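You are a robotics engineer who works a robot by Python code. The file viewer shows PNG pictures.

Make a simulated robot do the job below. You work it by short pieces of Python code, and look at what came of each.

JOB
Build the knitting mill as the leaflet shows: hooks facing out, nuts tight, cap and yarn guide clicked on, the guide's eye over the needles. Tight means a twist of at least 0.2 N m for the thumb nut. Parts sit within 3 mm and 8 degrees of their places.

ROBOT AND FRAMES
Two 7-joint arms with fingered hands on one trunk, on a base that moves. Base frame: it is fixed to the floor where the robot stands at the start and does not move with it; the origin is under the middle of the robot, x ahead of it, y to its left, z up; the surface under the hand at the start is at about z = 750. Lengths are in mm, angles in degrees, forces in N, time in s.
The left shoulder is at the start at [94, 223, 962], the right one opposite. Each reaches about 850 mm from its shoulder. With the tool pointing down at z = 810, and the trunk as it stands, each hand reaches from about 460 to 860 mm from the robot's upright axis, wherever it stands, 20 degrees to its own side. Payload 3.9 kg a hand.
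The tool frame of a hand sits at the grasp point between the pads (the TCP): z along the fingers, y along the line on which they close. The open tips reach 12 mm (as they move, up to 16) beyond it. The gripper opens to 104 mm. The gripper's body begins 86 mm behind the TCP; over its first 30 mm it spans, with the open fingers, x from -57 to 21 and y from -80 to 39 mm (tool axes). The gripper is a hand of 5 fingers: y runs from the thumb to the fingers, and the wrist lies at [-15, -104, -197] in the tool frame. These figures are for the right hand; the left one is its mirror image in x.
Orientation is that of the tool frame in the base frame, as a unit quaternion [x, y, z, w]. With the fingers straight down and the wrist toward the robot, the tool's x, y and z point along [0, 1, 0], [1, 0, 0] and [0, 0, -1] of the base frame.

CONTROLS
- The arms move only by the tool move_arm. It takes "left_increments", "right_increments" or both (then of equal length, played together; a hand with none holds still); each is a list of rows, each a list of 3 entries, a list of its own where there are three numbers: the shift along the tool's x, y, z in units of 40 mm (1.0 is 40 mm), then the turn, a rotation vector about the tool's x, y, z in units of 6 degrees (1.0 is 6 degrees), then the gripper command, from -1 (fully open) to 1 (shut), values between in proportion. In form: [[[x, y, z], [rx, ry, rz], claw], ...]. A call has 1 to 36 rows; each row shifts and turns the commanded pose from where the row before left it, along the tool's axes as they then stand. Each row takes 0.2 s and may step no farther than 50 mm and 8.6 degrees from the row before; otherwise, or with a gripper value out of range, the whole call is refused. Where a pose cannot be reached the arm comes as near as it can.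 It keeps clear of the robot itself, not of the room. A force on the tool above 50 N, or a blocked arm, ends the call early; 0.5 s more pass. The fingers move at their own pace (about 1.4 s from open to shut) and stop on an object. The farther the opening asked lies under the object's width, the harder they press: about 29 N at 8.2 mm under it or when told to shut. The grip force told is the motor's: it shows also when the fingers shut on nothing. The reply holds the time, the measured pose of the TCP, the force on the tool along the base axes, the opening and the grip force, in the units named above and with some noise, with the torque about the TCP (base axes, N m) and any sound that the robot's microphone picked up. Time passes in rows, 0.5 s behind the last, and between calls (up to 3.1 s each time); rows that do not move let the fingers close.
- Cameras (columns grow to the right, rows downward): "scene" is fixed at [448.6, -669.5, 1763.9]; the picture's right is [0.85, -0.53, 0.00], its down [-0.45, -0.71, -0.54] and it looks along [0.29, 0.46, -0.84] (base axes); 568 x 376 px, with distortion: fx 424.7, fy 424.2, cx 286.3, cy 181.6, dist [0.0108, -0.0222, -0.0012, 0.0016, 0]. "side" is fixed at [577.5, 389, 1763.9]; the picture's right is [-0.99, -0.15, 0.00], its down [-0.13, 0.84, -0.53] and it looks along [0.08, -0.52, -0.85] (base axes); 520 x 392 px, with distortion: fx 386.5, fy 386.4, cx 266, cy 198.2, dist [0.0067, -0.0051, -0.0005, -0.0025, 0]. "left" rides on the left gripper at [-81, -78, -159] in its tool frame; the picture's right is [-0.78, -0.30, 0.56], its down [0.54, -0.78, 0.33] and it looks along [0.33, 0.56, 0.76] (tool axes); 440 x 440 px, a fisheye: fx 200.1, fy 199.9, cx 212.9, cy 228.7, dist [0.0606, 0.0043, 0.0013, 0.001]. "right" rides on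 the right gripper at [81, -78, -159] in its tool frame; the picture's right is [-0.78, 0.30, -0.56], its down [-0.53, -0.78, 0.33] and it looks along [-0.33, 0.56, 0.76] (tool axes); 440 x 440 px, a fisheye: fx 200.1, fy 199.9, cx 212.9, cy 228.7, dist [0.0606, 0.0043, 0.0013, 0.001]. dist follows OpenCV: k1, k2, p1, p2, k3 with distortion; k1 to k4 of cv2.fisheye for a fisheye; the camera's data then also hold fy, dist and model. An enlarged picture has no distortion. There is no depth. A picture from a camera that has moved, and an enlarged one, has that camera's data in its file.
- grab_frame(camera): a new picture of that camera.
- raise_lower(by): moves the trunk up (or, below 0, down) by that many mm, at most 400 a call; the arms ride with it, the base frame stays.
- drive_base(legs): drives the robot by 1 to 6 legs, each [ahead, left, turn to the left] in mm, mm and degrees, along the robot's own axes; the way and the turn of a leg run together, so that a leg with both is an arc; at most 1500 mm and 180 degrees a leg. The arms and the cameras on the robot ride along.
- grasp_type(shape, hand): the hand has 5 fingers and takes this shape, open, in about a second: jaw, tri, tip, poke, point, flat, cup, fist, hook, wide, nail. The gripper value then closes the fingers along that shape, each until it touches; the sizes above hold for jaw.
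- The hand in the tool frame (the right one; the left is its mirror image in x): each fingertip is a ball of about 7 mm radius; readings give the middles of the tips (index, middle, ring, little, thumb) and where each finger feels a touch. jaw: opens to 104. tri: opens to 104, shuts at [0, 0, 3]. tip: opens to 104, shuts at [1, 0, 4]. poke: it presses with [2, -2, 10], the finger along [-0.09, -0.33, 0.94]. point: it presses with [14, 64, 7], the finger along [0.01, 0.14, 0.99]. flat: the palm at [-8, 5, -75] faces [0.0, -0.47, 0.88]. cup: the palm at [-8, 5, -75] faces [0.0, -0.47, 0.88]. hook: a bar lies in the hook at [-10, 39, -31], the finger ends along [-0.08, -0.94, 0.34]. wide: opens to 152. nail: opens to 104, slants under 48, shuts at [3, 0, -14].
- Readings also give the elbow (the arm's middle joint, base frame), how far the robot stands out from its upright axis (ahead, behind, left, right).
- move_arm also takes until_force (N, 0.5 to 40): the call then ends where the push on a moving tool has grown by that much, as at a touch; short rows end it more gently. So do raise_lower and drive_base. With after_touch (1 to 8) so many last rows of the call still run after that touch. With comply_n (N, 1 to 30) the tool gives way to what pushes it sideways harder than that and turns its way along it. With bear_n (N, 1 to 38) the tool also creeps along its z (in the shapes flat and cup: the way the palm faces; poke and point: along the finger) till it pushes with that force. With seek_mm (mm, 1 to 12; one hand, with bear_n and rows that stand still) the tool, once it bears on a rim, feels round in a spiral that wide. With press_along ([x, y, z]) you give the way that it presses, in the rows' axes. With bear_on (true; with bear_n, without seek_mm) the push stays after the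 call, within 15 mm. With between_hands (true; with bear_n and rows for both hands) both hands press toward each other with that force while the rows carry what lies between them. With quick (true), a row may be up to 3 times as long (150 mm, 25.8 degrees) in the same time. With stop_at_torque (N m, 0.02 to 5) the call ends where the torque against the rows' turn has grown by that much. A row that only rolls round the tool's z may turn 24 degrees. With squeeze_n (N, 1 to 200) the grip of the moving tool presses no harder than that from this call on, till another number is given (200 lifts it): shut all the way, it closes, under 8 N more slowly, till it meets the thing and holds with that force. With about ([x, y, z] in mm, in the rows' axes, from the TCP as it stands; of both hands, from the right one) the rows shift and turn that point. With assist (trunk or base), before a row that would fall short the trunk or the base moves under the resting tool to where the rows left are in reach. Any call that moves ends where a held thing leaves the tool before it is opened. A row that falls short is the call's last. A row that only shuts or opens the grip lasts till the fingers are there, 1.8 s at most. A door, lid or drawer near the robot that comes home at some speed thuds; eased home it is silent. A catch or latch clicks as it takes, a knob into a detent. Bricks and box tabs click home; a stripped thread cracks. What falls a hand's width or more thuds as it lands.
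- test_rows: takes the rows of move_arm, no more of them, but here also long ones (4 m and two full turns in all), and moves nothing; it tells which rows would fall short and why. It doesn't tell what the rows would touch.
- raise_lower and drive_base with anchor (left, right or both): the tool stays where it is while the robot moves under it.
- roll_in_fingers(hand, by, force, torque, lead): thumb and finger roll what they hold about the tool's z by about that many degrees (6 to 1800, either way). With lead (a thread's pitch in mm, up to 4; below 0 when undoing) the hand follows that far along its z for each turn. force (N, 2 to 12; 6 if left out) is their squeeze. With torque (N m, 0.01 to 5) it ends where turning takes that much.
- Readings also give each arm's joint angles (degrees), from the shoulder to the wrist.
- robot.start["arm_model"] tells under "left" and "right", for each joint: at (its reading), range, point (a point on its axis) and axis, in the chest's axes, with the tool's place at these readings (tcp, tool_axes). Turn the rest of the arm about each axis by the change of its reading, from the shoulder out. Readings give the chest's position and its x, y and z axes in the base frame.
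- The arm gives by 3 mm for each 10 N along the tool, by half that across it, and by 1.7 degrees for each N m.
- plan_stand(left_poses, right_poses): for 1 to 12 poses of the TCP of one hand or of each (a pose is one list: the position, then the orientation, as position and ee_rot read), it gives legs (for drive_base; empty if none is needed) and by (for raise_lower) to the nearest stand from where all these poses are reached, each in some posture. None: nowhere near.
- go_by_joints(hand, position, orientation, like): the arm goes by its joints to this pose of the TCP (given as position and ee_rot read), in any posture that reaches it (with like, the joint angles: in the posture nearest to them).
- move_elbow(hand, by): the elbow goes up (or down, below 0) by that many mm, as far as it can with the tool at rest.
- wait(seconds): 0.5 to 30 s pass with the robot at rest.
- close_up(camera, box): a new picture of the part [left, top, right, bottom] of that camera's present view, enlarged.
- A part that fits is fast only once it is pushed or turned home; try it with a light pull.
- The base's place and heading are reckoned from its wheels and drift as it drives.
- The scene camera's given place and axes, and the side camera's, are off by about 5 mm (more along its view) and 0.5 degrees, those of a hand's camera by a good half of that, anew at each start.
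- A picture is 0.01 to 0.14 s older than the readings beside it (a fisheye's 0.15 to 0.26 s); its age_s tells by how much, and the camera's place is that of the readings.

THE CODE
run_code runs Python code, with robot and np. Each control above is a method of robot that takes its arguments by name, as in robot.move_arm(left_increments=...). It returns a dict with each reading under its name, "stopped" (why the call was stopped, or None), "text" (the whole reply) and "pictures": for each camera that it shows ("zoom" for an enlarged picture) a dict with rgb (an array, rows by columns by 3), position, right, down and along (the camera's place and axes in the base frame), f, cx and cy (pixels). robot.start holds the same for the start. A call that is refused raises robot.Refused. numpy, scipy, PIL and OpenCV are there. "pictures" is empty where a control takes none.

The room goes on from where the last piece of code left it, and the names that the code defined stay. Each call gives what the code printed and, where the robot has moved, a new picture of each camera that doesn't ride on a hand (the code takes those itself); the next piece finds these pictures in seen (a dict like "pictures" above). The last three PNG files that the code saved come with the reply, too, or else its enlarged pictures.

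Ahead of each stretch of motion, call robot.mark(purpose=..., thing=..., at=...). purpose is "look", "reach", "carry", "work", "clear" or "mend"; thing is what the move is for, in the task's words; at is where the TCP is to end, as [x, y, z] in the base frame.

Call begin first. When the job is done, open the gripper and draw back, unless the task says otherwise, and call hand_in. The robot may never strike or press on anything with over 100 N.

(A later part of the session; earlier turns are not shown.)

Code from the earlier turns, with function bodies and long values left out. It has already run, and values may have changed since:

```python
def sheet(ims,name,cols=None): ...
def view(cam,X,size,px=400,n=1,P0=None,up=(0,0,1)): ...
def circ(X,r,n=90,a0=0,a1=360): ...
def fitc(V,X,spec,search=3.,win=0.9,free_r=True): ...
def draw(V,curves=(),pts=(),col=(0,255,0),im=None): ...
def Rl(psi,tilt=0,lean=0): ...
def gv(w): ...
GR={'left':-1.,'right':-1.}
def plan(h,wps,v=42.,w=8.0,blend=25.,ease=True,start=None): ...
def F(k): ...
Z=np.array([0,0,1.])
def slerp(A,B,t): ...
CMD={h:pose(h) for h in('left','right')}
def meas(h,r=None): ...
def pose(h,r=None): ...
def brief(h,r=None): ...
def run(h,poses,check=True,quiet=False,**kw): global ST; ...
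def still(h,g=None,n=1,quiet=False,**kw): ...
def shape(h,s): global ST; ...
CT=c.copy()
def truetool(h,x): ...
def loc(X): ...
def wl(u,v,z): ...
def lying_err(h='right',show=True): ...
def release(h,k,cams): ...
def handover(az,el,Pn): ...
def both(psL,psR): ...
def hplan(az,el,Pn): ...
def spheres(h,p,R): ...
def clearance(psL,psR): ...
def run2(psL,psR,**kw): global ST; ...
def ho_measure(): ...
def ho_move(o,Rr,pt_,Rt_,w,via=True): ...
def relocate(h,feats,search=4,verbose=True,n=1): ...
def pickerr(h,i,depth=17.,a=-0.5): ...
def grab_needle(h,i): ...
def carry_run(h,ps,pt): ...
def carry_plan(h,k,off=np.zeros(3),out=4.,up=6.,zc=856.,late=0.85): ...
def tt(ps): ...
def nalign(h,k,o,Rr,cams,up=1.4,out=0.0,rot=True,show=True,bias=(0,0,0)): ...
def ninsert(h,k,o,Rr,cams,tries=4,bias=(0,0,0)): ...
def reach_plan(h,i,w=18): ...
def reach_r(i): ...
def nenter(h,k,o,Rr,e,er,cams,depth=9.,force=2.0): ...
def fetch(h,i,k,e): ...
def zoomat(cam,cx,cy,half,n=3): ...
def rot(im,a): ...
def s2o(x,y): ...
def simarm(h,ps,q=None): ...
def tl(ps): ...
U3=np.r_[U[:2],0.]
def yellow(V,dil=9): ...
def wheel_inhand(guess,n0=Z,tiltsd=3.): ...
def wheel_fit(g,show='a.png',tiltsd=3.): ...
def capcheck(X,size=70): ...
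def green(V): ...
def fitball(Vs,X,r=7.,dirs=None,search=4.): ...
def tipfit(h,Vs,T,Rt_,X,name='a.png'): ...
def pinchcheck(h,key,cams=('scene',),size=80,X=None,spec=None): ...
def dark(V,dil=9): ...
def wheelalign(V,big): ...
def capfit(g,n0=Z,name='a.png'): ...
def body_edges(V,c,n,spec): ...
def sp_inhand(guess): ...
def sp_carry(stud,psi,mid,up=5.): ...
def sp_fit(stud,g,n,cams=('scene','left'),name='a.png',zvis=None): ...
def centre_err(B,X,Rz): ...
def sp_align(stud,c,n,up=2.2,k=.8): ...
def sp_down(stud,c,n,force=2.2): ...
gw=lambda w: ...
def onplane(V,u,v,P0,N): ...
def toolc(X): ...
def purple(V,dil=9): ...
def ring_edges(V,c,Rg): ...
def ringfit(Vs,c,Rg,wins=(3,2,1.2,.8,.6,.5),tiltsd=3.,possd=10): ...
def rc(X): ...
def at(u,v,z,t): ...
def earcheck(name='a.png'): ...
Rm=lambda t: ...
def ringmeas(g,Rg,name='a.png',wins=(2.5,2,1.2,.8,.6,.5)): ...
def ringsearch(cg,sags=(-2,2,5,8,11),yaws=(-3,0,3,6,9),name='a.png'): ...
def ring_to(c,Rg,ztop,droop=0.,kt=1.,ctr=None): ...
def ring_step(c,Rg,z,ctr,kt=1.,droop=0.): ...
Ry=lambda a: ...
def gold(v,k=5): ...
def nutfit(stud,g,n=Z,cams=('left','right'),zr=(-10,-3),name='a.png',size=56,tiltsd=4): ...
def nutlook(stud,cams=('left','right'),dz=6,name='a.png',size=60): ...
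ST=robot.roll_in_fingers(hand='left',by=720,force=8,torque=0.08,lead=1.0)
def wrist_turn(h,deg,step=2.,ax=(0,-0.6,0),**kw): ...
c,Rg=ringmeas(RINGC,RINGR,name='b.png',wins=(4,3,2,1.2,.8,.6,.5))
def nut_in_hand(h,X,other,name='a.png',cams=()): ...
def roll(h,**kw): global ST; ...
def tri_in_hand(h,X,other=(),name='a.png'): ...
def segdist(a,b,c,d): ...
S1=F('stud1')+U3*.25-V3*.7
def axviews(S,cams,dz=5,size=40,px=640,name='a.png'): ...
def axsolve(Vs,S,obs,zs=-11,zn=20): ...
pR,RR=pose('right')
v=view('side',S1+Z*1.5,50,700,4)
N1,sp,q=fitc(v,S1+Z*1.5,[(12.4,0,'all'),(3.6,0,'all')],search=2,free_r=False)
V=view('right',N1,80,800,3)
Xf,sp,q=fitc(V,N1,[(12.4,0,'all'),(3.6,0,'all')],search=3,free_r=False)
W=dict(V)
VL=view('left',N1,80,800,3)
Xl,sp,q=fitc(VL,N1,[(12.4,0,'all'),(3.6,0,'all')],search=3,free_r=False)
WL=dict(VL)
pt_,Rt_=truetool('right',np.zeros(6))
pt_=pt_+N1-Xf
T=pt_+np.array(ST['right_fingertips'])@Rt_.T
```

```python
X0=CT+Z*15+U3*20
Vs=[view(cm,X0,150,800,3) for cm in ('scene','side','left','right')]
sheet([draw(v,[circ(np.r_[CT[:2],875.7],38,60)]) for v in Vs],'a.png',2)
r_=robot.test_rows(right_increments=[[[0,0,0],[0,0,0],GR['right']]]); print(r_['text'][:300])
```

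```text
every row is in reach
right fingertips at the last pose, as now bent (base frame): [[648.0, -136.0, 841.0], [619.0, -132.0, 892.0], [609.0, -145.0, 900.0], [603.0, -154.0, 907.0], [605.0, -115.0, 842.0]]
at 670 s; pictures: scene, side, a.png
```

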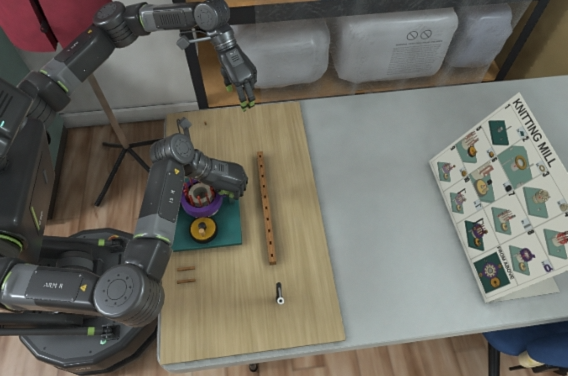

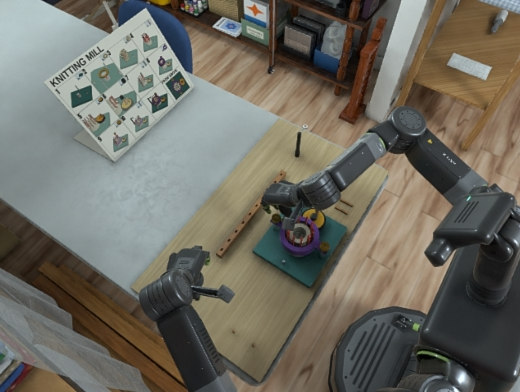

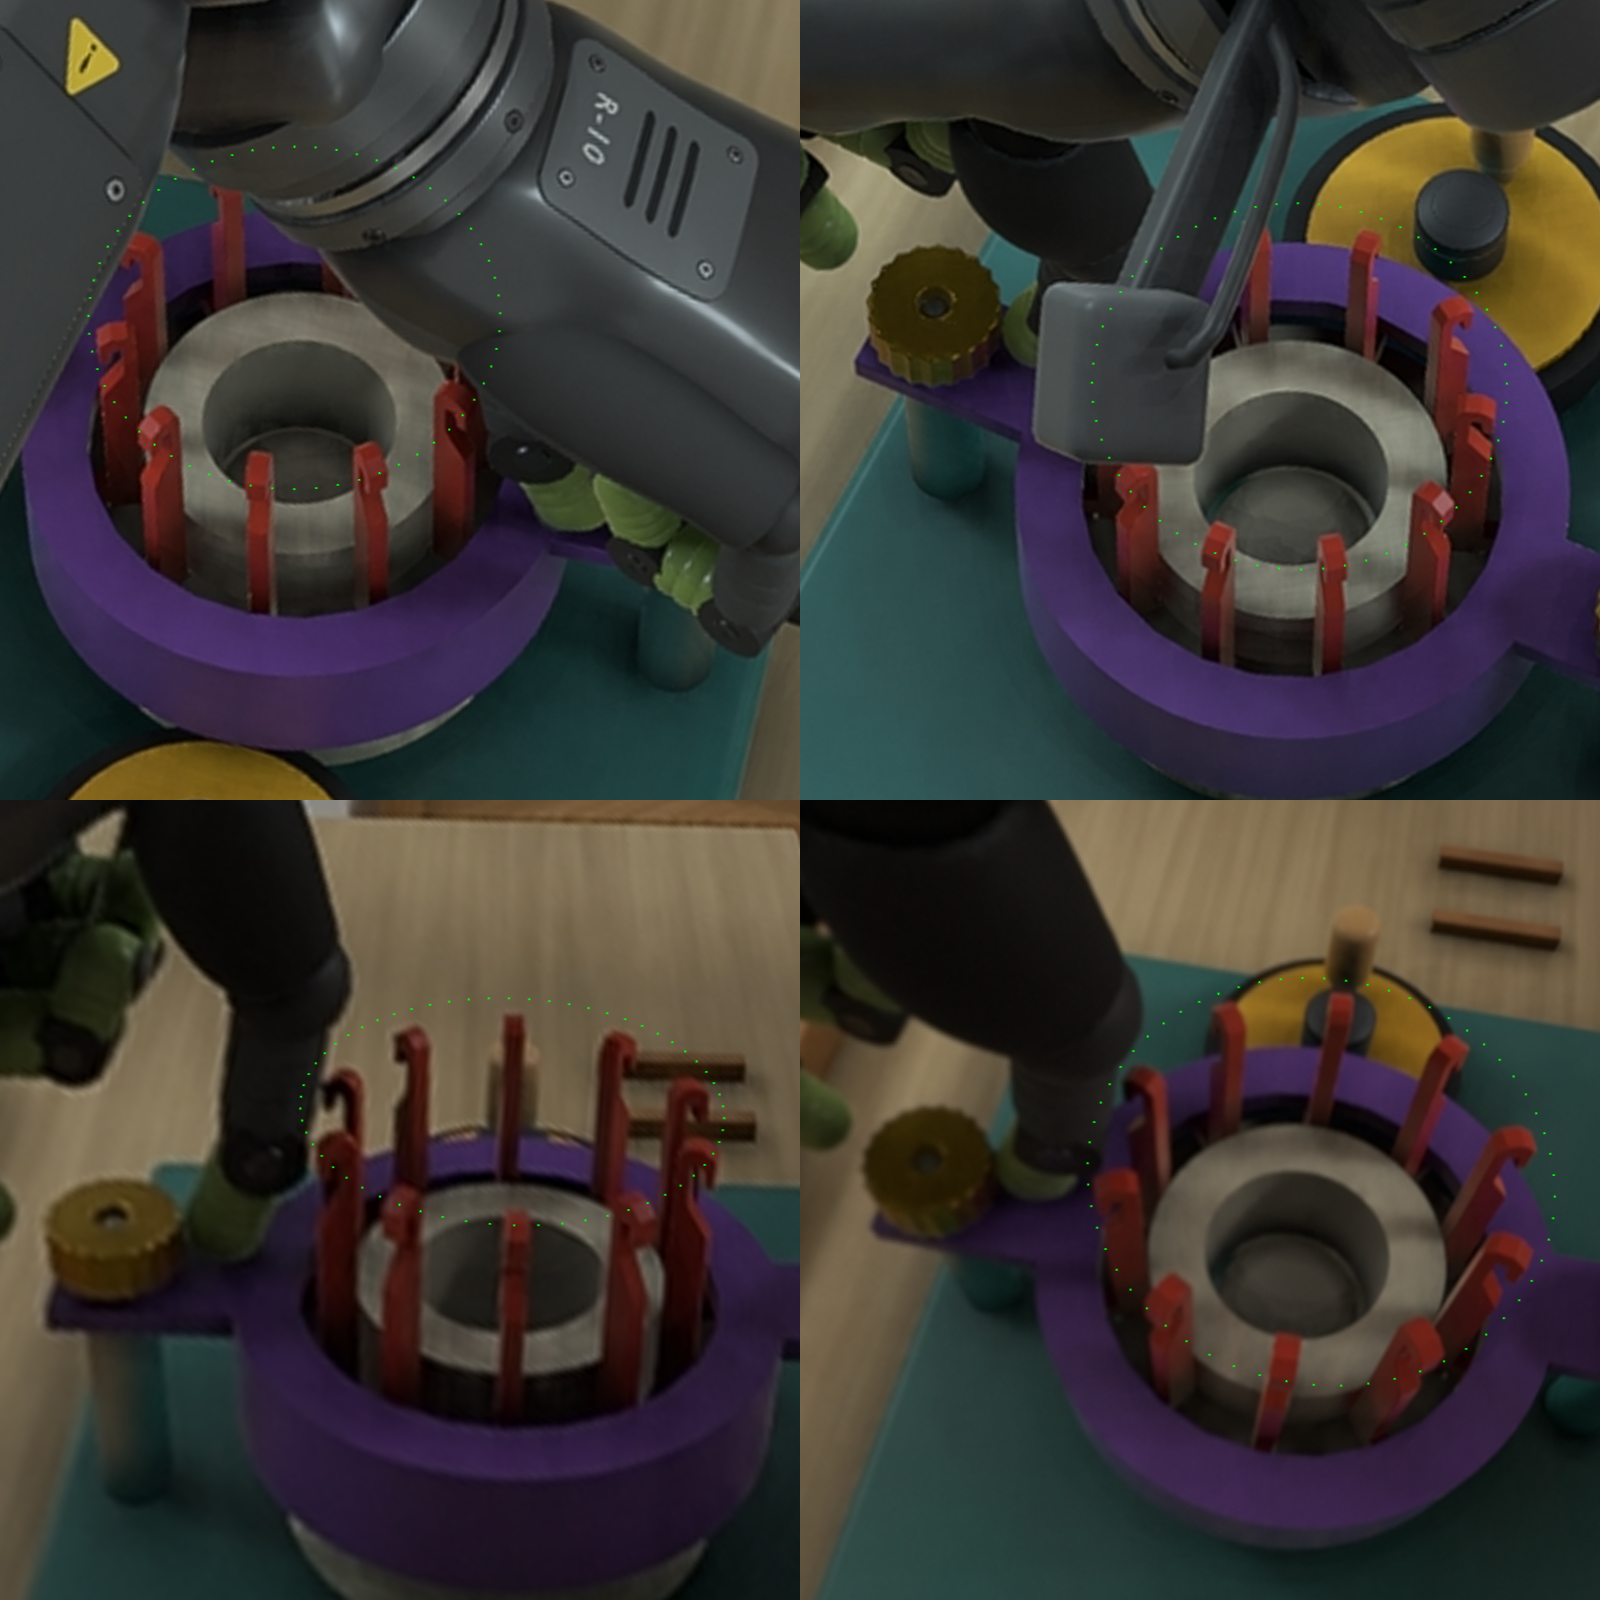

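```python
CMD['right']=meas('right'); pR,RR=pose('right'); Rt1=Rl(106)
# pinch centre that was centred on this nut, in the measured frame (psi 76): keep the same tool offset
off=Rl(76).T@(N1-np.array([626.,-120.5,844.7]))-np.array([.8,.5,0]); print(off)
tgt=N1-Rt1@np.array([off[0],off[1]+1.5,0]); tgt[2]=845.2
robot.mark(purpose='mend',thing='right thumb nut',at=[float(x) for x in tgt])
ps0=[(pR+Z*d+U3*s,RR,GR['right']) for d,s in ((4,0),(11,.3),(21,1.5),(33,3))]
ps=ps0+plan('right',[(pR+Z*48+U3*4,Rl(10),None),(tgt+Z*44,Rl(70),gv(45)),(tgt+Z*32,Rt1,gv(55))],v=14,w=8.3,blend=8,start=(ps0[-1][0],RR))
run('right',ps)
shape('right','tri'); brief('right')
p0=pose('right')[0]
robot.mark(purpose='reach',thing='right thumb nut',at=[float(x) for x in tgt])
ps=[(p0+(tgt-p0)*t,Rt1,gv(w)) for t,w in((0,80),(.05,62),(.12,46),(.22,36),(.4,31),(.6,31),(.8,31),(.93,31),(1,31),(1,31),(1,31))]
run('right',ps,check=False); print(ST['right_fingertips'])
Vs=[view(cm,N1-Z*2,80,640,3) for cm in ('side','left','right')]; sheet([draw(v,[circ(N1,12.4,40)]) for v in Vs],'a.png',3)
```

```text
[ 1.61  0.84 -2.12]
right t 674.7 p [ 626.  -121.2  877.6] psi 105.9 z [ 0.1 -0. ] F [-0.5, 1.2, 0.2]  T [0.0, 0.0, -0.03] w 54.1 gf 0.0 []
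   meas-cmd [-0.2 -0.7  0.4] [-0.01 -0.11 -0.13] rows 18
right t 675.6 p [ 625.4 -121.9  876.9] psi 105.9 z [0. 0.] F [0.2, -0.1, -0.3]  T [-0.01, 0.01, 0.01] w 93.6 gf 0.1 []
right t 678.8 p [ 625.1 -120.2  844.8] psi 105.9 z [0. 0.] F [-0.3, 0.0, -0.7] [-0.09, -0.74, 0.07] T [-0.01, 0.03, -0.01] w 29.4 gf 0.0 []
   meas-cmd [-1.1  0.3 -0.4] [ 0.    0.   -0.13] rows 11
[[8.1, 22.4, 4.3], [-8.8, 23.2, 4.6], [-24.5, -6.7, -54.7], [-35.7, -8.9, -61.8], [0.3, -22.3, 3.8]]
at 679 s; pictures: scene, side, a.png
```

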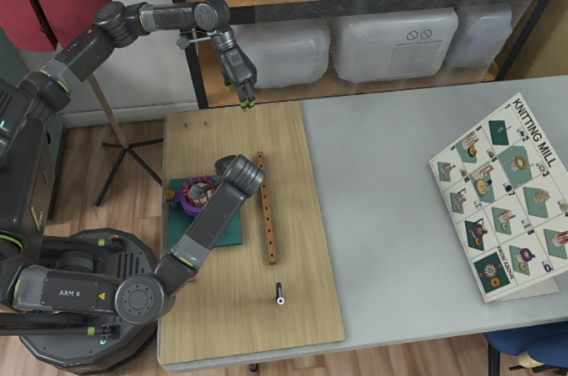

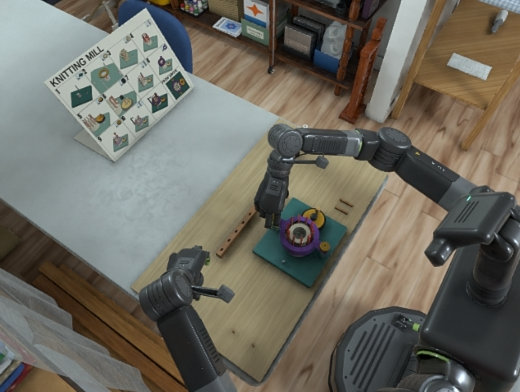

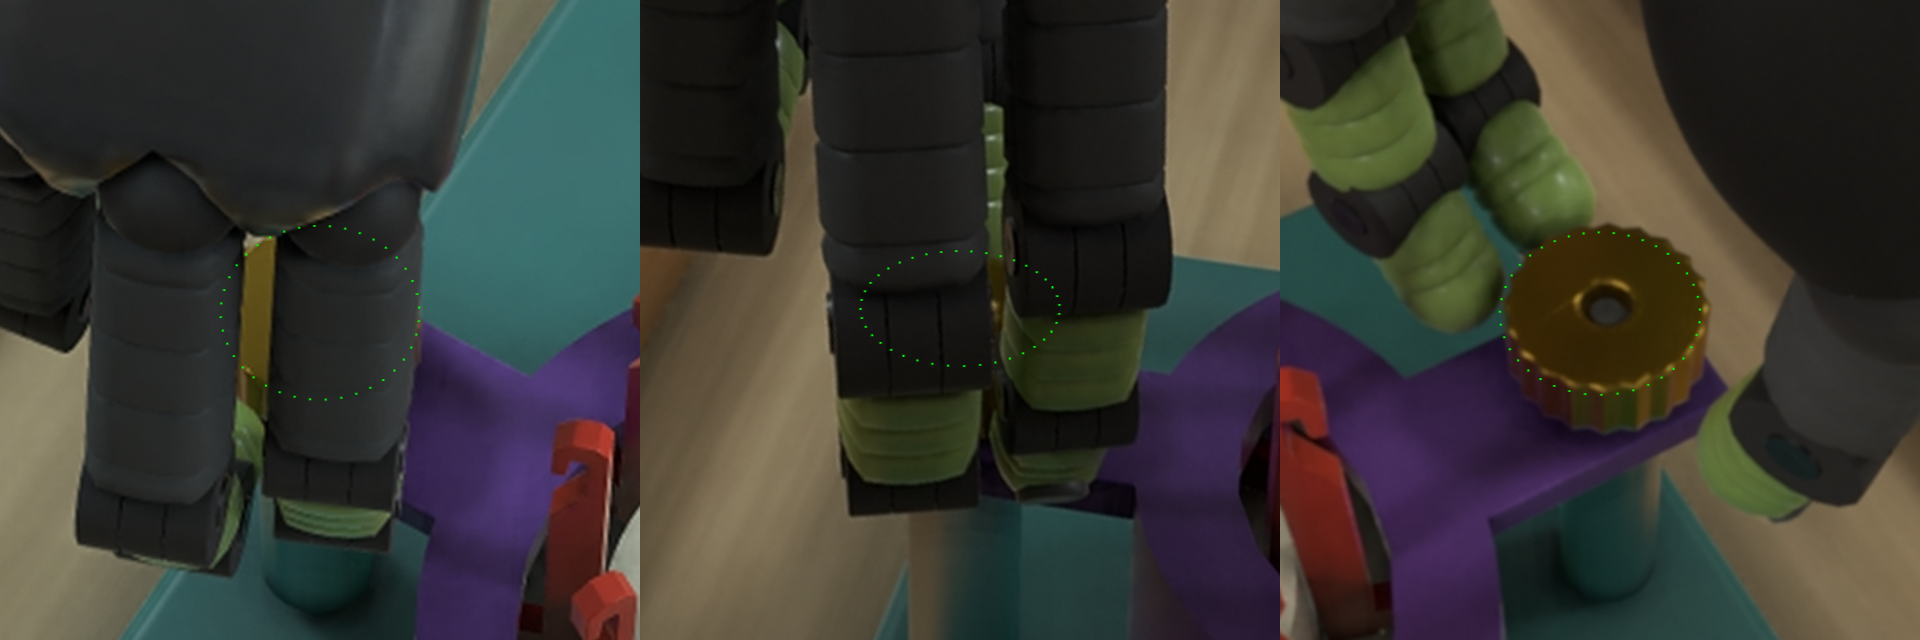

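```python
e=tri_in_hand('right',N1,(),name='b.png')
robot.mark(purpose='work',thing='right thumb nut',at=[float(x) for x in pose('right')[0]])
still('right',1.0,1,squeeze_n=29); still('right',1.0,2); print(ST['right_fingertips'])
Vs=[view(cm,N1-Z*2,80,640,3) for cm in ('side','left','right')]; sheet([draw(v,[circ(N1,12.4,40)]) for v in Vs],'a.png',3)
```

```text
tip 0 [ 8.3  19.6   5.27] vs model [-0.36  0.69 -0.6 ]
  tip 1 [-9.46 21.32  5.26] vs model [-1.22  1.61 -0.91]
  tip 4 [ -0.04 -25.98   4.58] vs model [-0.91 -0.2  -0.79]
  nut seen [1.37 0.93 0.  ] gaps [1.8 3.8 5.5] centre err [-0.31 -1.26  5.27]
right t 680.3 p [ 625.1 -120.1  844.4] psi 106.0 z [0. 0.] F [-0.7, -1.2, 0.3] [-0.35, -0.08, -0.04] T [0.0, 0.03, 0.04] w 18.1 gf 29.0 ['right_touch: [[6.5, 14.5, 3.7], [-7.0, 13.3, 3.2], -, -, [-0.2, -9.6, 1.9]]']
   meas-cmd [-1.1  0.4 -0.8] [ 0.    0.   -0.02] rows 1
right t 681.0 p [ 624.8 -120.2  844.4] psi 106.1 z [-0.1 -0.1] F [-0.9, -1.7, -0.2] [-1.44, -2.1, 0.04] T [0.04, -0.01, 0.05] w 17.0 gf 29.1 ['right_touch: [[7.3, 12.9, 3.9], [-8.3, 13.1, 3.4], -, -, [0.3, -10.6, 2.1]]']
   meas-cmd [-1.4  0.3 -0.8] [-0.11  0.12  0.1 ] rows 2
[[10.6, 15.7, 4.1], [-10.1, 15.1, 2.9], [-24.9, -5.3, -64.9], [-37.1, -6.2, -70.1], [-1.2, -14.1, 2.2]]
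at 681 s; pictures: scene, side, b.png, a.png
```

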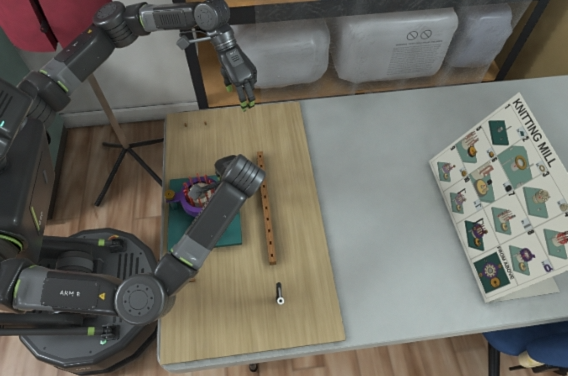

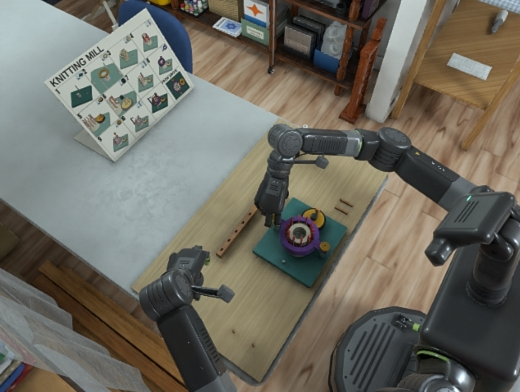

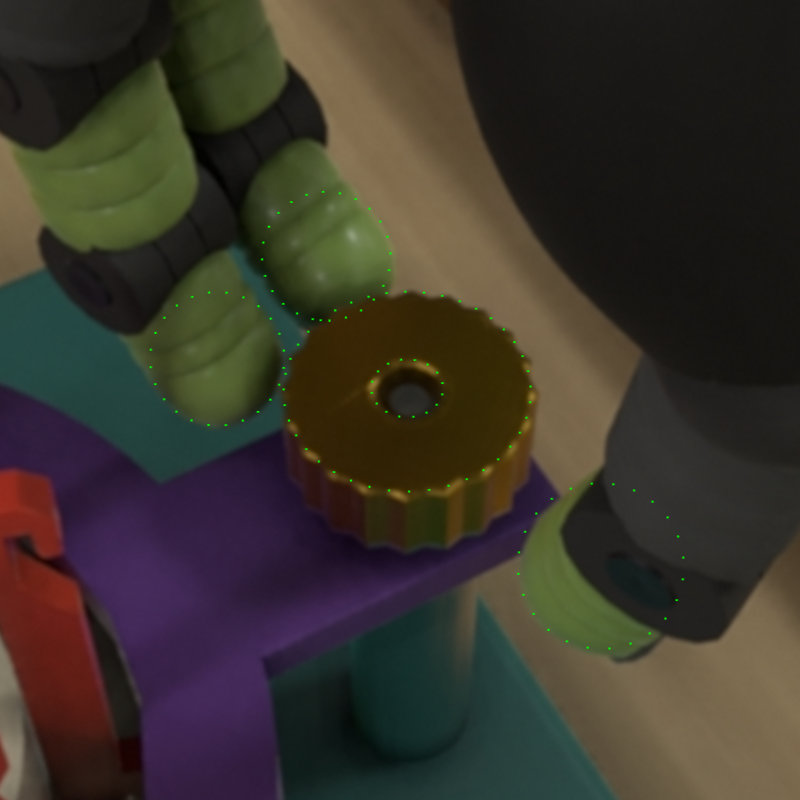

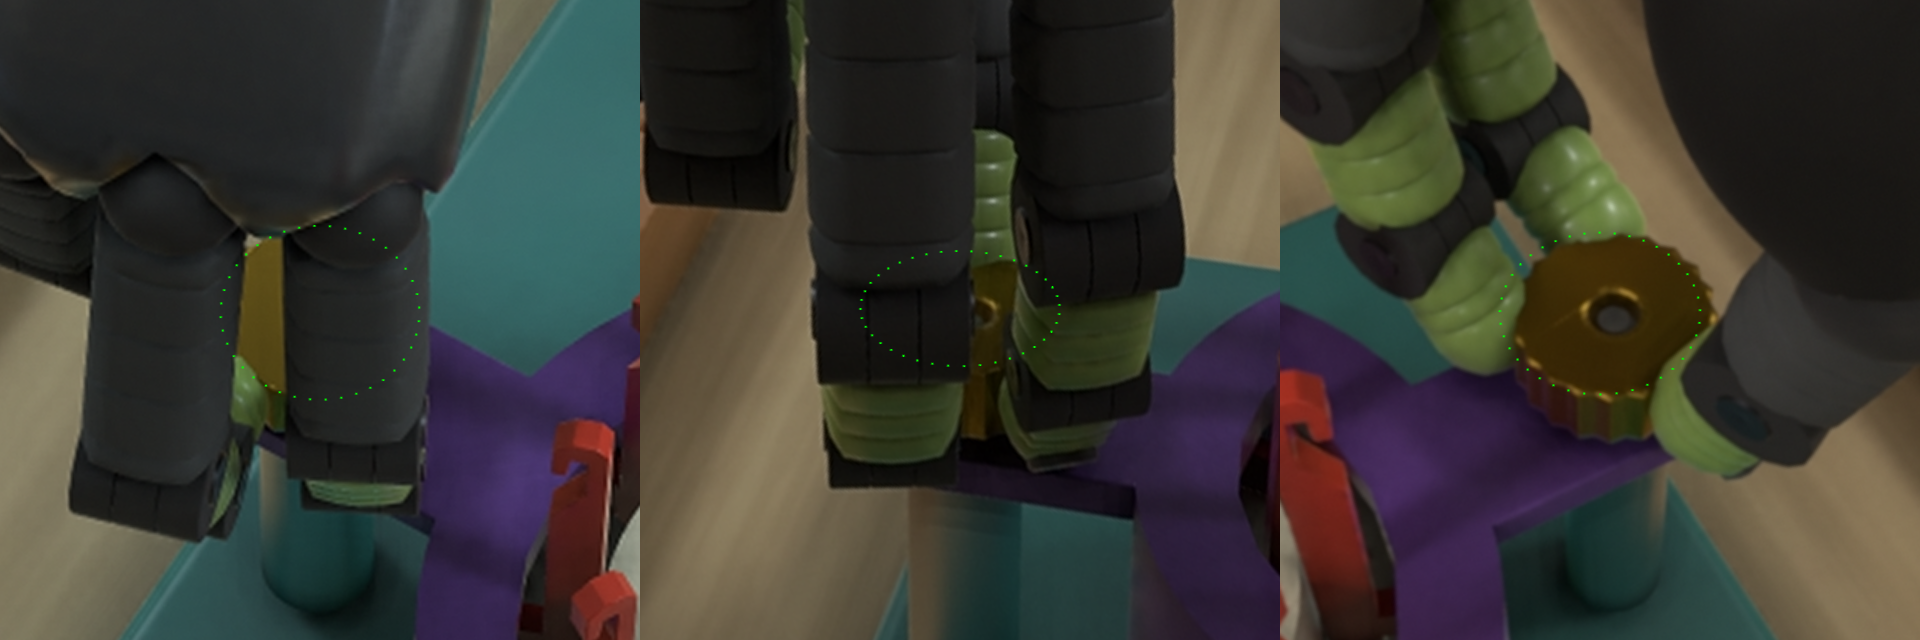

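```python
wrist_turn('right',27,1.5,ax=(0,1.5,0),stop_at_torque=0.3); print(ST['right_fingertips'])
Vs=[view(cm,N1-Z*2,80,640,3) for cm in ('side','left','right')]; sheet([draw(v,[circ(N1,12.4,40)]) for v in Vs],'a.png',3)
```

```text
right t 686.7 p [ 627.3 -122.1  845.1] psi 79.3 z [ 0.1 -0. ] F [5.6, -3.5, -0.9]  T [0.02, 0.01, 0.17] w 17.3 gf 28.4 ['right_touch: [[7.2, 14.3, 3.8], [-4.4, 11.8, 2.1], -, -, [2.8, -11.0, 1.6]]']
   meas-cmd [ 1.75 -1.86 -0.1 ] [-0.04 -0.11  0.32] rows 18
[[8.8, 17.3, 4.1], [-8.4, 15.3, 1.8], [-25.5, -4.0, -64.9], [-37.2, -5.3, -71.6], [1.2, -14.7, 1.8]]
at 687 s; pictures: scene, side, a.png
```

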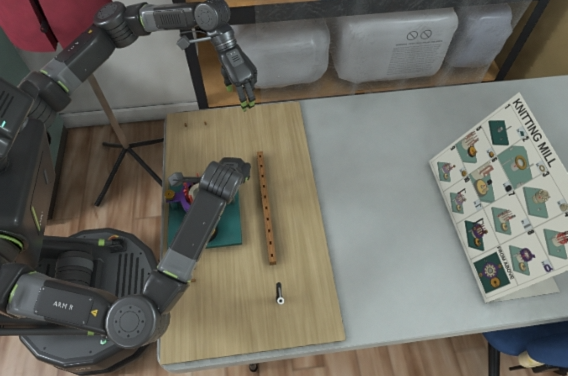

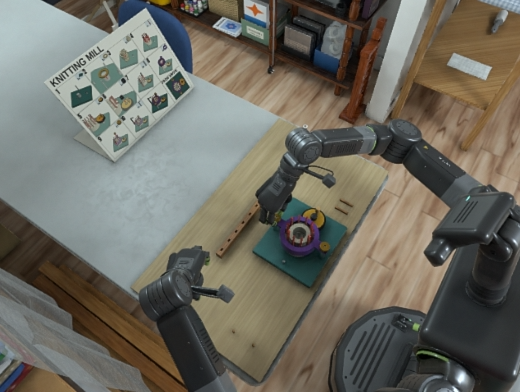

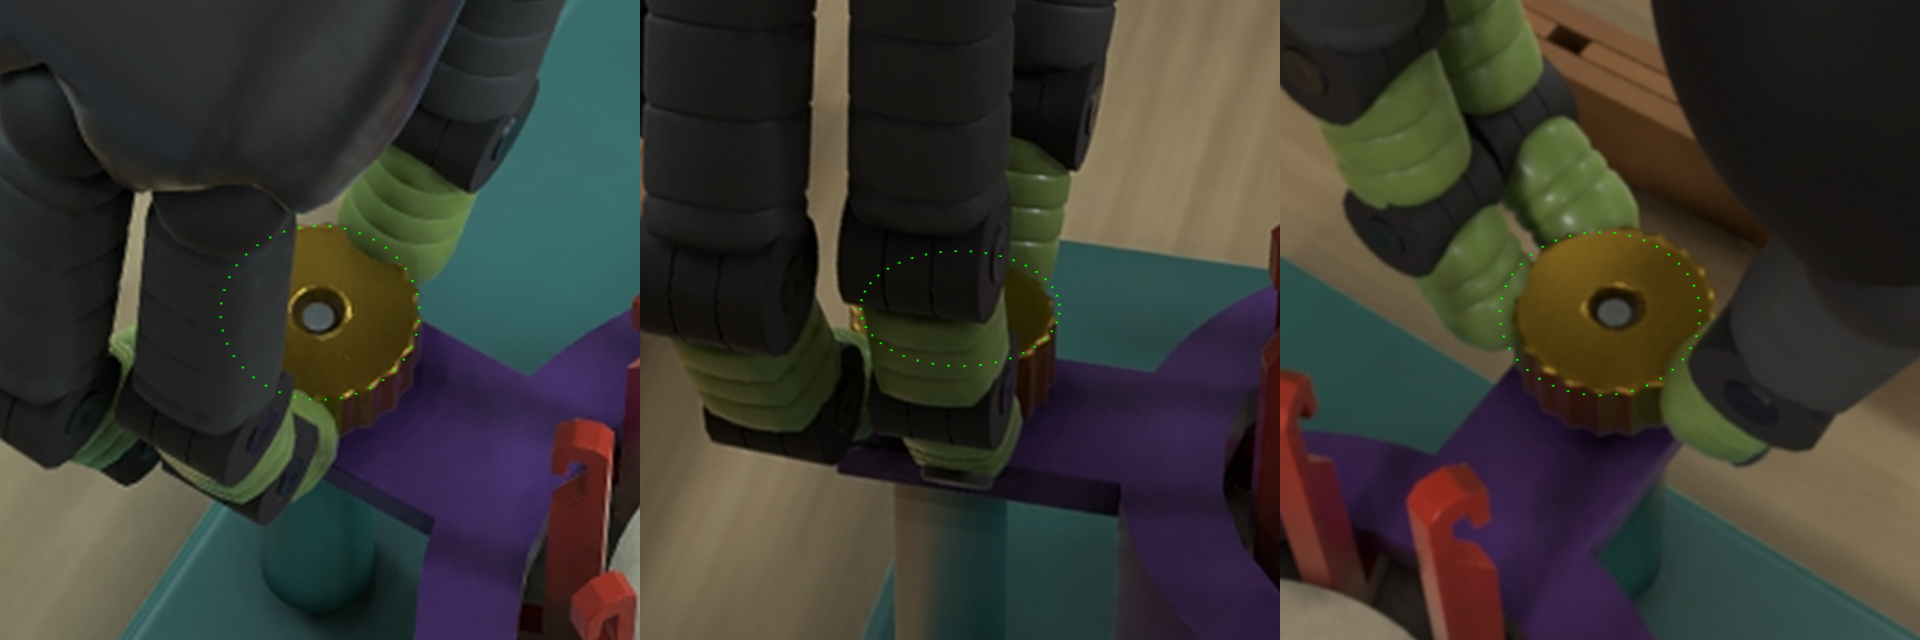

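```python
still('right',gv(31),1)
CMD['right']=meas('right'); pR,RR=pose('right'); Rt1=Rl(107)
tgt=np.array([625.1,-120.2,845.0])+Rt1[:,0]*0.9+Rt1[:,1]*0.8
ps=[(pR+(tgt-pR)*t,slerp(RR,Rt1,t),gv(31)) for t in (.15,.4,.65,.88,1,1,1)]
run('right',ps,check=False)
e=tri_in_hand('right',N1,('left',))
```

```text
right t 689.6 p [ 627.8 -123.1  843.6] psi 79.7 z [-0.  -0.1] F [-0.2, 0.5, 0.9] [1.16, -0.48, 0.28] T [0.0, -0.03, 0.01] w 29.4 gf 0.1 []
   meas-cmd [ 2.25 -2.86 -1.6 ] [-0.11  0.04  0.68] rows 1
right t 691.2 p [ 622.4 -115.8  846.4] psi 106.1 z [-0.1 -0.1] F [-0.4, 0.1, 0.0] [-0.21, -0.3, 0.13] T [0.03, 0.0, 0.0] w 29.2 gf 0.0 []
   meas-cmd [-1.92  3.49  1.4 ] [-0.11  0.12 -0.9 ] rows 7
  tip 0 [10.81 24.73  5.13] vs model [-0.41 -1.08 -0.71]
  tip 1 [-6.86 25.18  5.07] vs model [-0.08  1.27 -0.57]
  tip 4 [  1.85 -20.47   4.48] vs model [-0.87  0.02  0.34]
  nut seen [-0.8 -2.1  0. ] gaps [7.5 6.6 0.1] centre err [1.91 3.74 5.13]
at 691 s; pictures: scene, side, a.png
```

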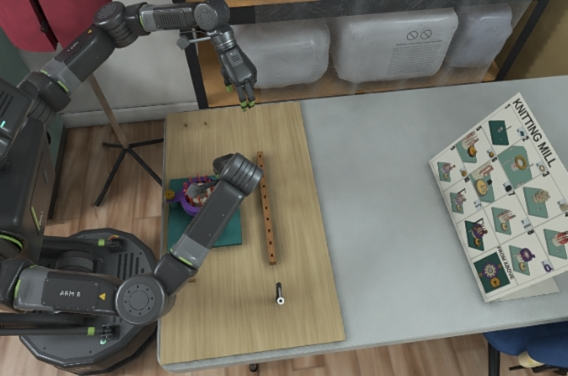

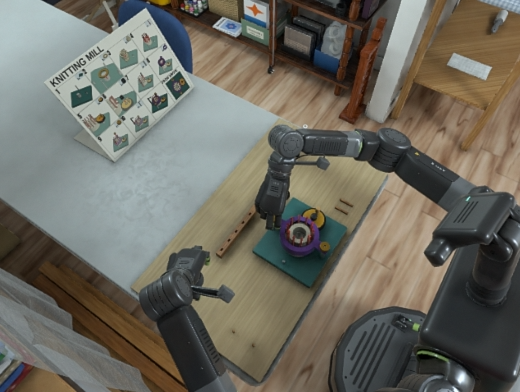

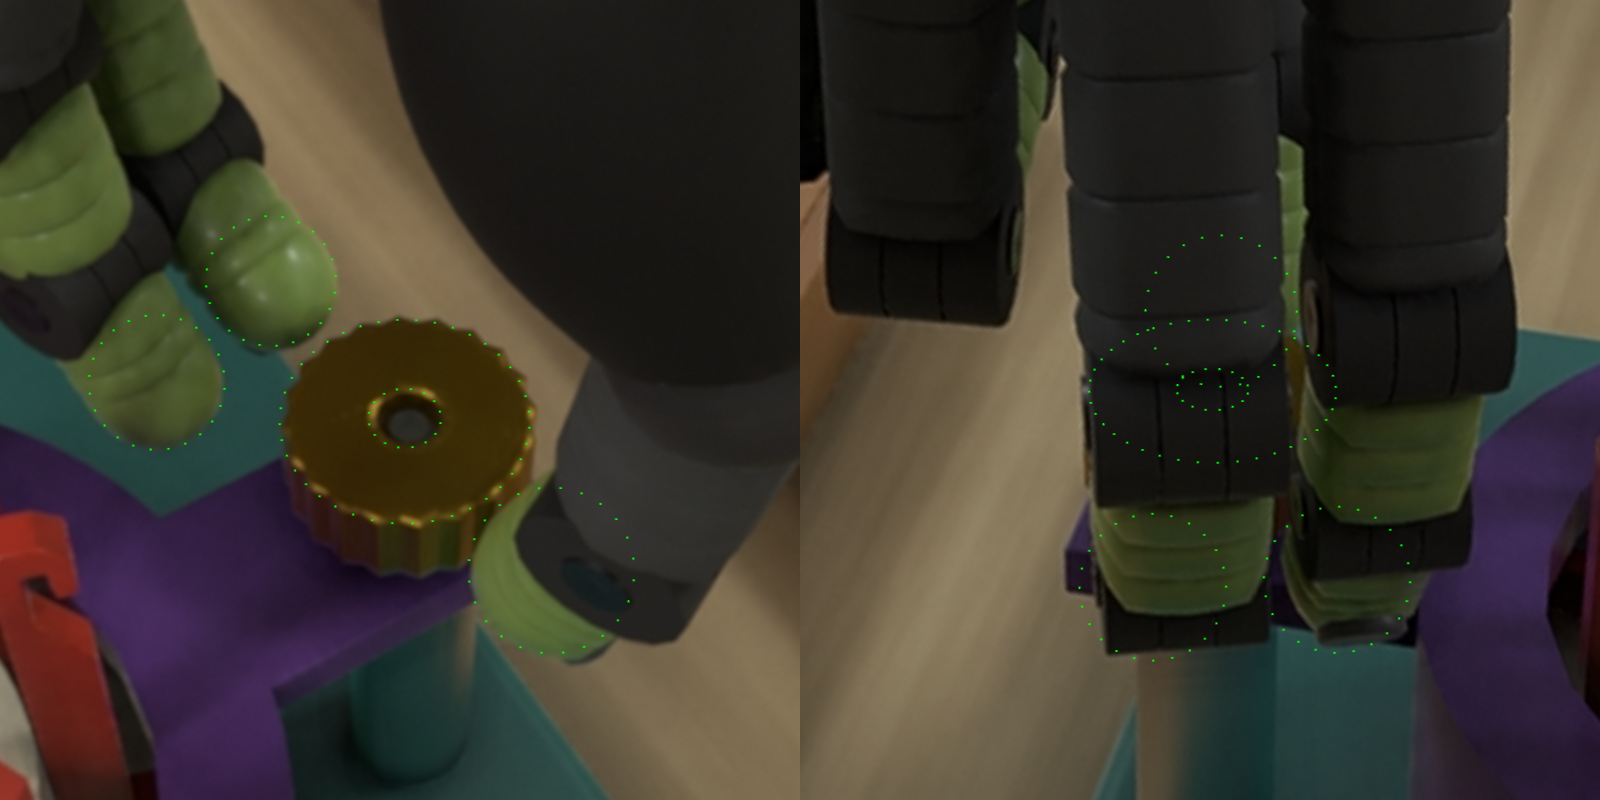

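```python
pR,RR=pose('right'); d=RR@np.array([-1.2,-4.0,0.3])
run('right',[(pR+d*.7,RR,gv(31))]+[(pR+d,RR,gv(31))]*3,check=False)
e=tri_in_hand('right',N1,('left',))
```

```text
right t 692.3 p [ 622.2 -121.4  846.5] psi 106.1 z [-0.1 -0.1] F [0.4, -0.3, -0.5] [0.29, -0.42, 0.33] T [0.03, 0.01, 0.0] w 29.2 gf 0.1 []
   meas-cmd [-2.77  2.01  1.8 ] [-0.11  0.12 -0.9 ] rows 4
  tip 0 [10.42 20.66  5.1 ] vs model [-0.44 -1.   -0.7 ]
  tip 1 [-7.52 22.09  5.02] vs model [-0.38  2.33 -0.58]
  tip 4 [  1.21 -24.66   4.44] vs model [-1.15 -0.02  0.34]
  nut seen [ 0.99 -2.33  0.  ] gaps [3.6 3.8 4.2] centre err [ 1.33 -0.14  5.1 ]
at 692 s; pictures: scene, side, a.png
```

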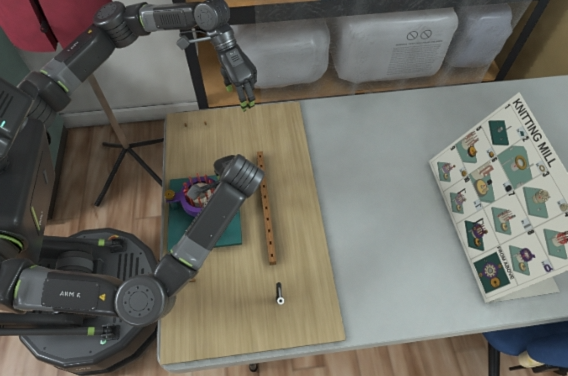

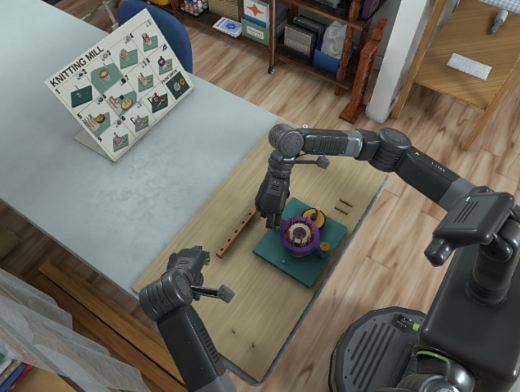

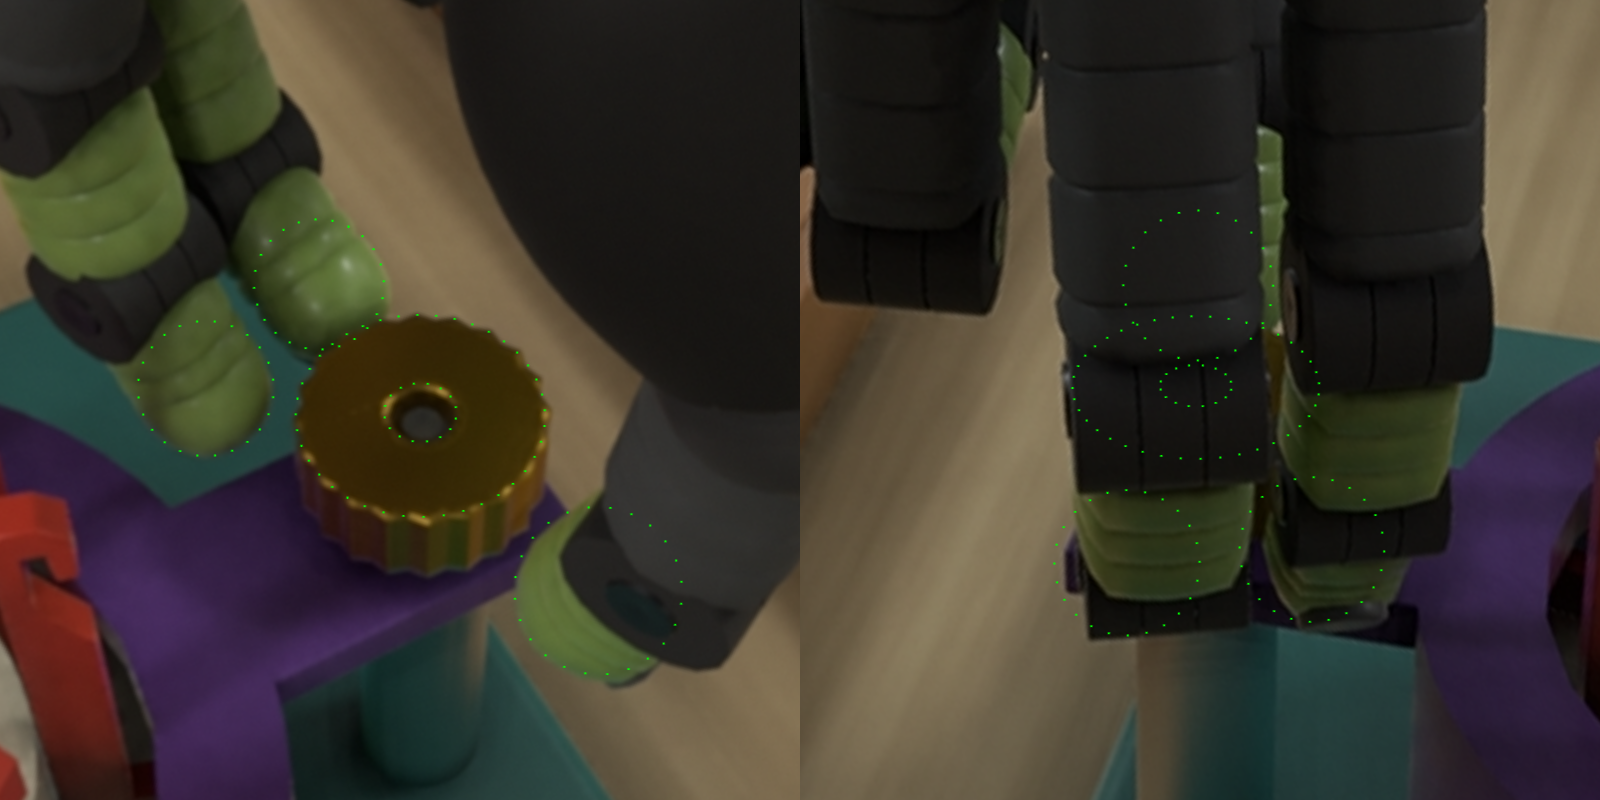

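```python
robot.mark(purpose='work',thing='right thumb nut',at=[float(x) for x in meas('right')[0]])
still('right',1.0,1,squeeze_n=29); still('right',1.0,1); print(ST['right_fingertips'])
def ft(h): return meas(h)[1].T@np.array(ST[h+'_wrist_force'])
print('tool force',ft('right'))
if abs(ft('right')[0])<6:
    wrist_turn('right',20,2.,ax=(-0.5,1.5,0),stop_at_torque=0.3); print(ST['right_fingertips'],'tool force',ft('right'))
Vs=[view(cm,N1-Z*2,80,640,3) for cm in ('side','left','right')]; sheet([draw(v,[circ(N1,12.4,40)]) for v in Vs],'a.png',3)
```

```text
right t 693.6 p [ 620.5 -119.7  844.6] psi 106.2 z [-0.4 -0.1] F [-5.7, 0.7, -0.2] [-1.37, 1.09, 0.08] T [0.08, -0.02, 0.15] w 16.0 gf 29.7 ['right_touch: [[5.4, 11.1, 3.5], [-8.6, 15.3, 3.8], -, -, [-0.8, -9.0, 2.3]]']
   meas-cmd [-4.47  3.71 -0.1 ] [-0.09  0.35 -0.79] rows 1
right t 694.1 p [ 620.7 -119.8  844.7] psi 106.2 z [-0.4 -0.1] F [-5.7, 0.2, -0.1] [-5.59, 0.81, -0.05] T [0.08, -0.02, 0.09] w 14.4 gf 28.6 ['right_touch: [[6.4, 9.6, 3.9], [-8.8, 15.4, 4.2], -, -, [-1.2, -9.2, 1.9]]']
   meas-cmd [-4.27  3.61  0.  ] [-0.09  0.35 -0.79] rows 1
[[9.7, 12.2, 3.6], [-10.6, 18.8, 4.4], [-25.0, -6.9, -64.6], [-36.1, -7.2, -68.4], [-0.1, -12.6, 2.1]]
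tool force [ 5.67 -0.64  0.13]
right t 696.6 p [ 621.1 -112.9  846.2] psi 86.7 z [-0.1  0. ] F [-0.2, 11.5, 0.0]  T [0.0, 0.05, 0.03] w 11.4 gf 29.0 ['right_touch: [-, [-10.4, 9.6, 2.9], -, -, [7.1, 3.2, 2.2]]']
   meas-cmd [-3.43 10.19  1.5 ] [ 0.03  0.11 -0.32] rows 10
[[8.7, 8.8, 3.5], [-11.4, 13.9, 3.1], [-24.3, -4.0, -64.8], [-37.1, -5.7, -71.2], [11.1, 5.4, -3.8]] tool force [ 5.58 10.06  0.01]
at 697 s; pictures: scene, side, a.png
```

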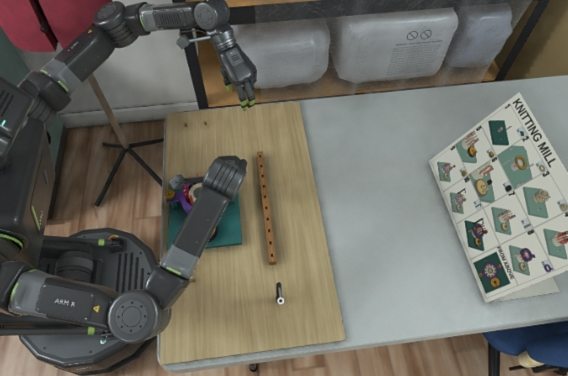

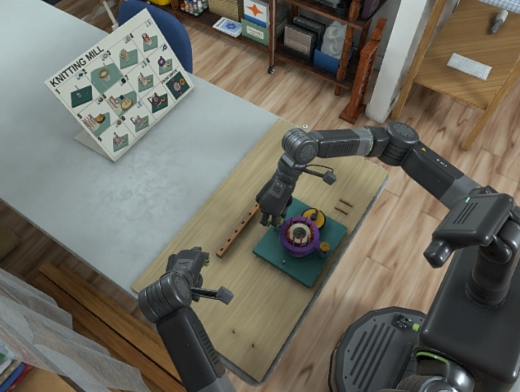

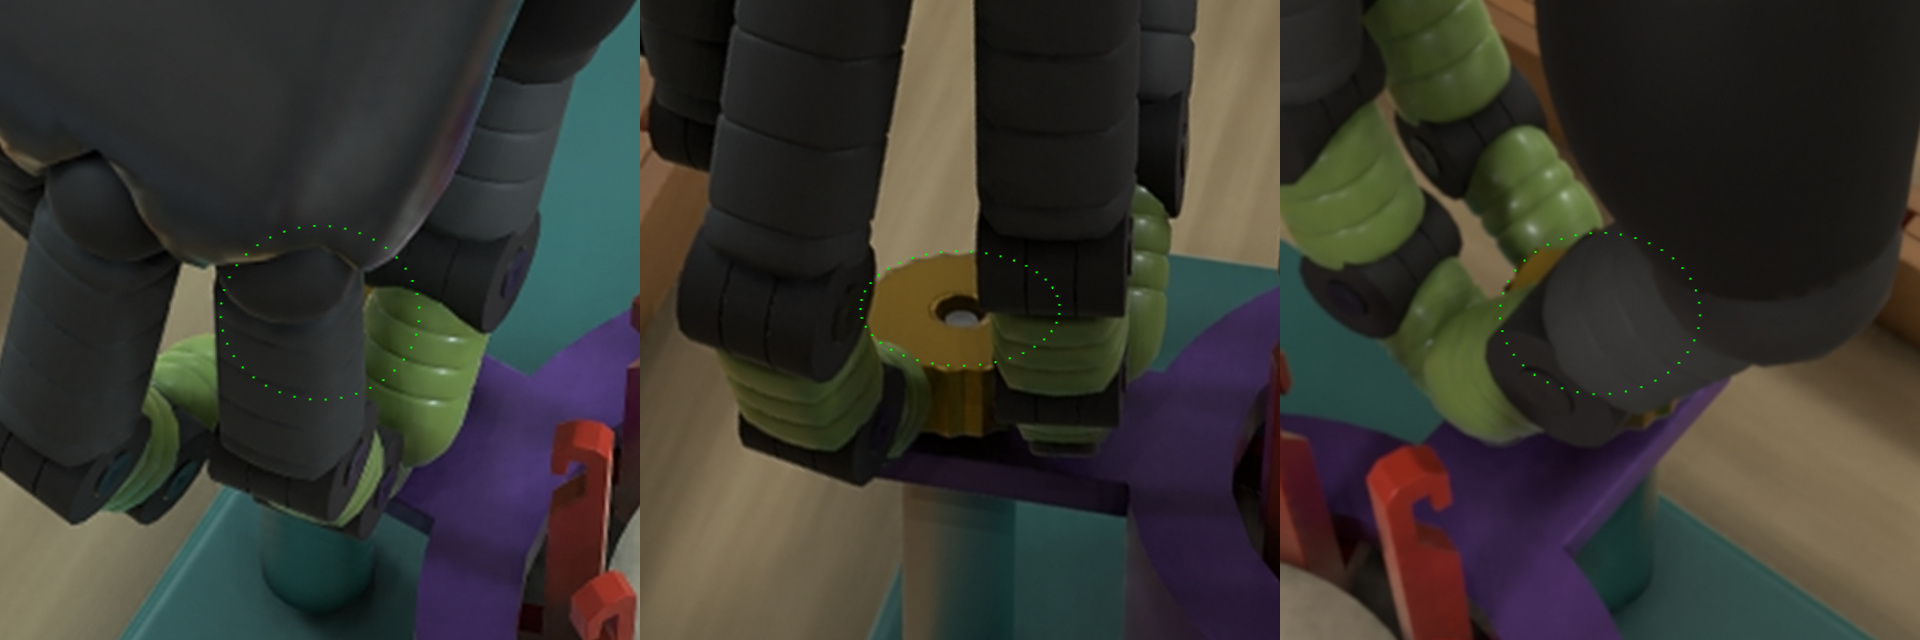

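```python
pR,RR=pose('right')
robot.mark(purpose='mend',thing='right thumb nut',at=[float(x) for x in meas('right')[0]])
d=RR@np.array([7.,6.,0])
run('right',[(pR+d*.5,RR,1.),(pR+d,RR,gv(12)),(pR+d,RR,gv(42))],check=False); still('right',gv(42),2); print(ST['right_fingertips'])
c,Rg=ringmeas(c,Rg,name='b.png',wins=(4,3,2,1.2,.8,.6,.5))
Vs=[view(cm,N1-Z*2,80,640,3) for cm in ('side','left','right')]; sheet([draw(v,[circ(N1,12.4,40)]) for v in Vs],'a.png',3)
```

```text
right t 698.2 p [ 618.3 -111.9  845.5] psi 86.1 z [-0.1 -0.2] F [-0.9, -0.5, -0.4]  T [-0.04, -0.01, 0.01] w 41.8 gf 0.0 []
   meas-cmd [-2.82  2.62  0.8 ] [-0.22  0.05 -0.9 ] rows 3
right t 698.6 p [ 618.4 -111.8  845.4] psi 86.1 z [-0.2 -0.2] F [0.6, 0.5, 0.3] [0.09, -0.41, -0.23] T [-0.02, -0.03, -0.03] w 41.8 gf 0.0 []
   meas-cmd [-2.72  2.72  0.7 ] [-0.2   0.17 -0.9 ] rows 2
[[8.1, 28.0, 4.3], [-8.5, 27.5, 3.9], [-25.0, -6.7, -56.4], [-35.6, -8.5, -61.8], [-0.5, -28.4, 3.3]]
  centre [  2.17  -0.8  -11.13] z 834.2 rot(u,v,z) [ 0.36  0.27 -1.31] h1 [  2.11  -2.49 -16.49] h2 [  2.18   0.96 -15.77] 216 [92, 298]
at 699 s; pictures: scene, side, b.png, a.png
```

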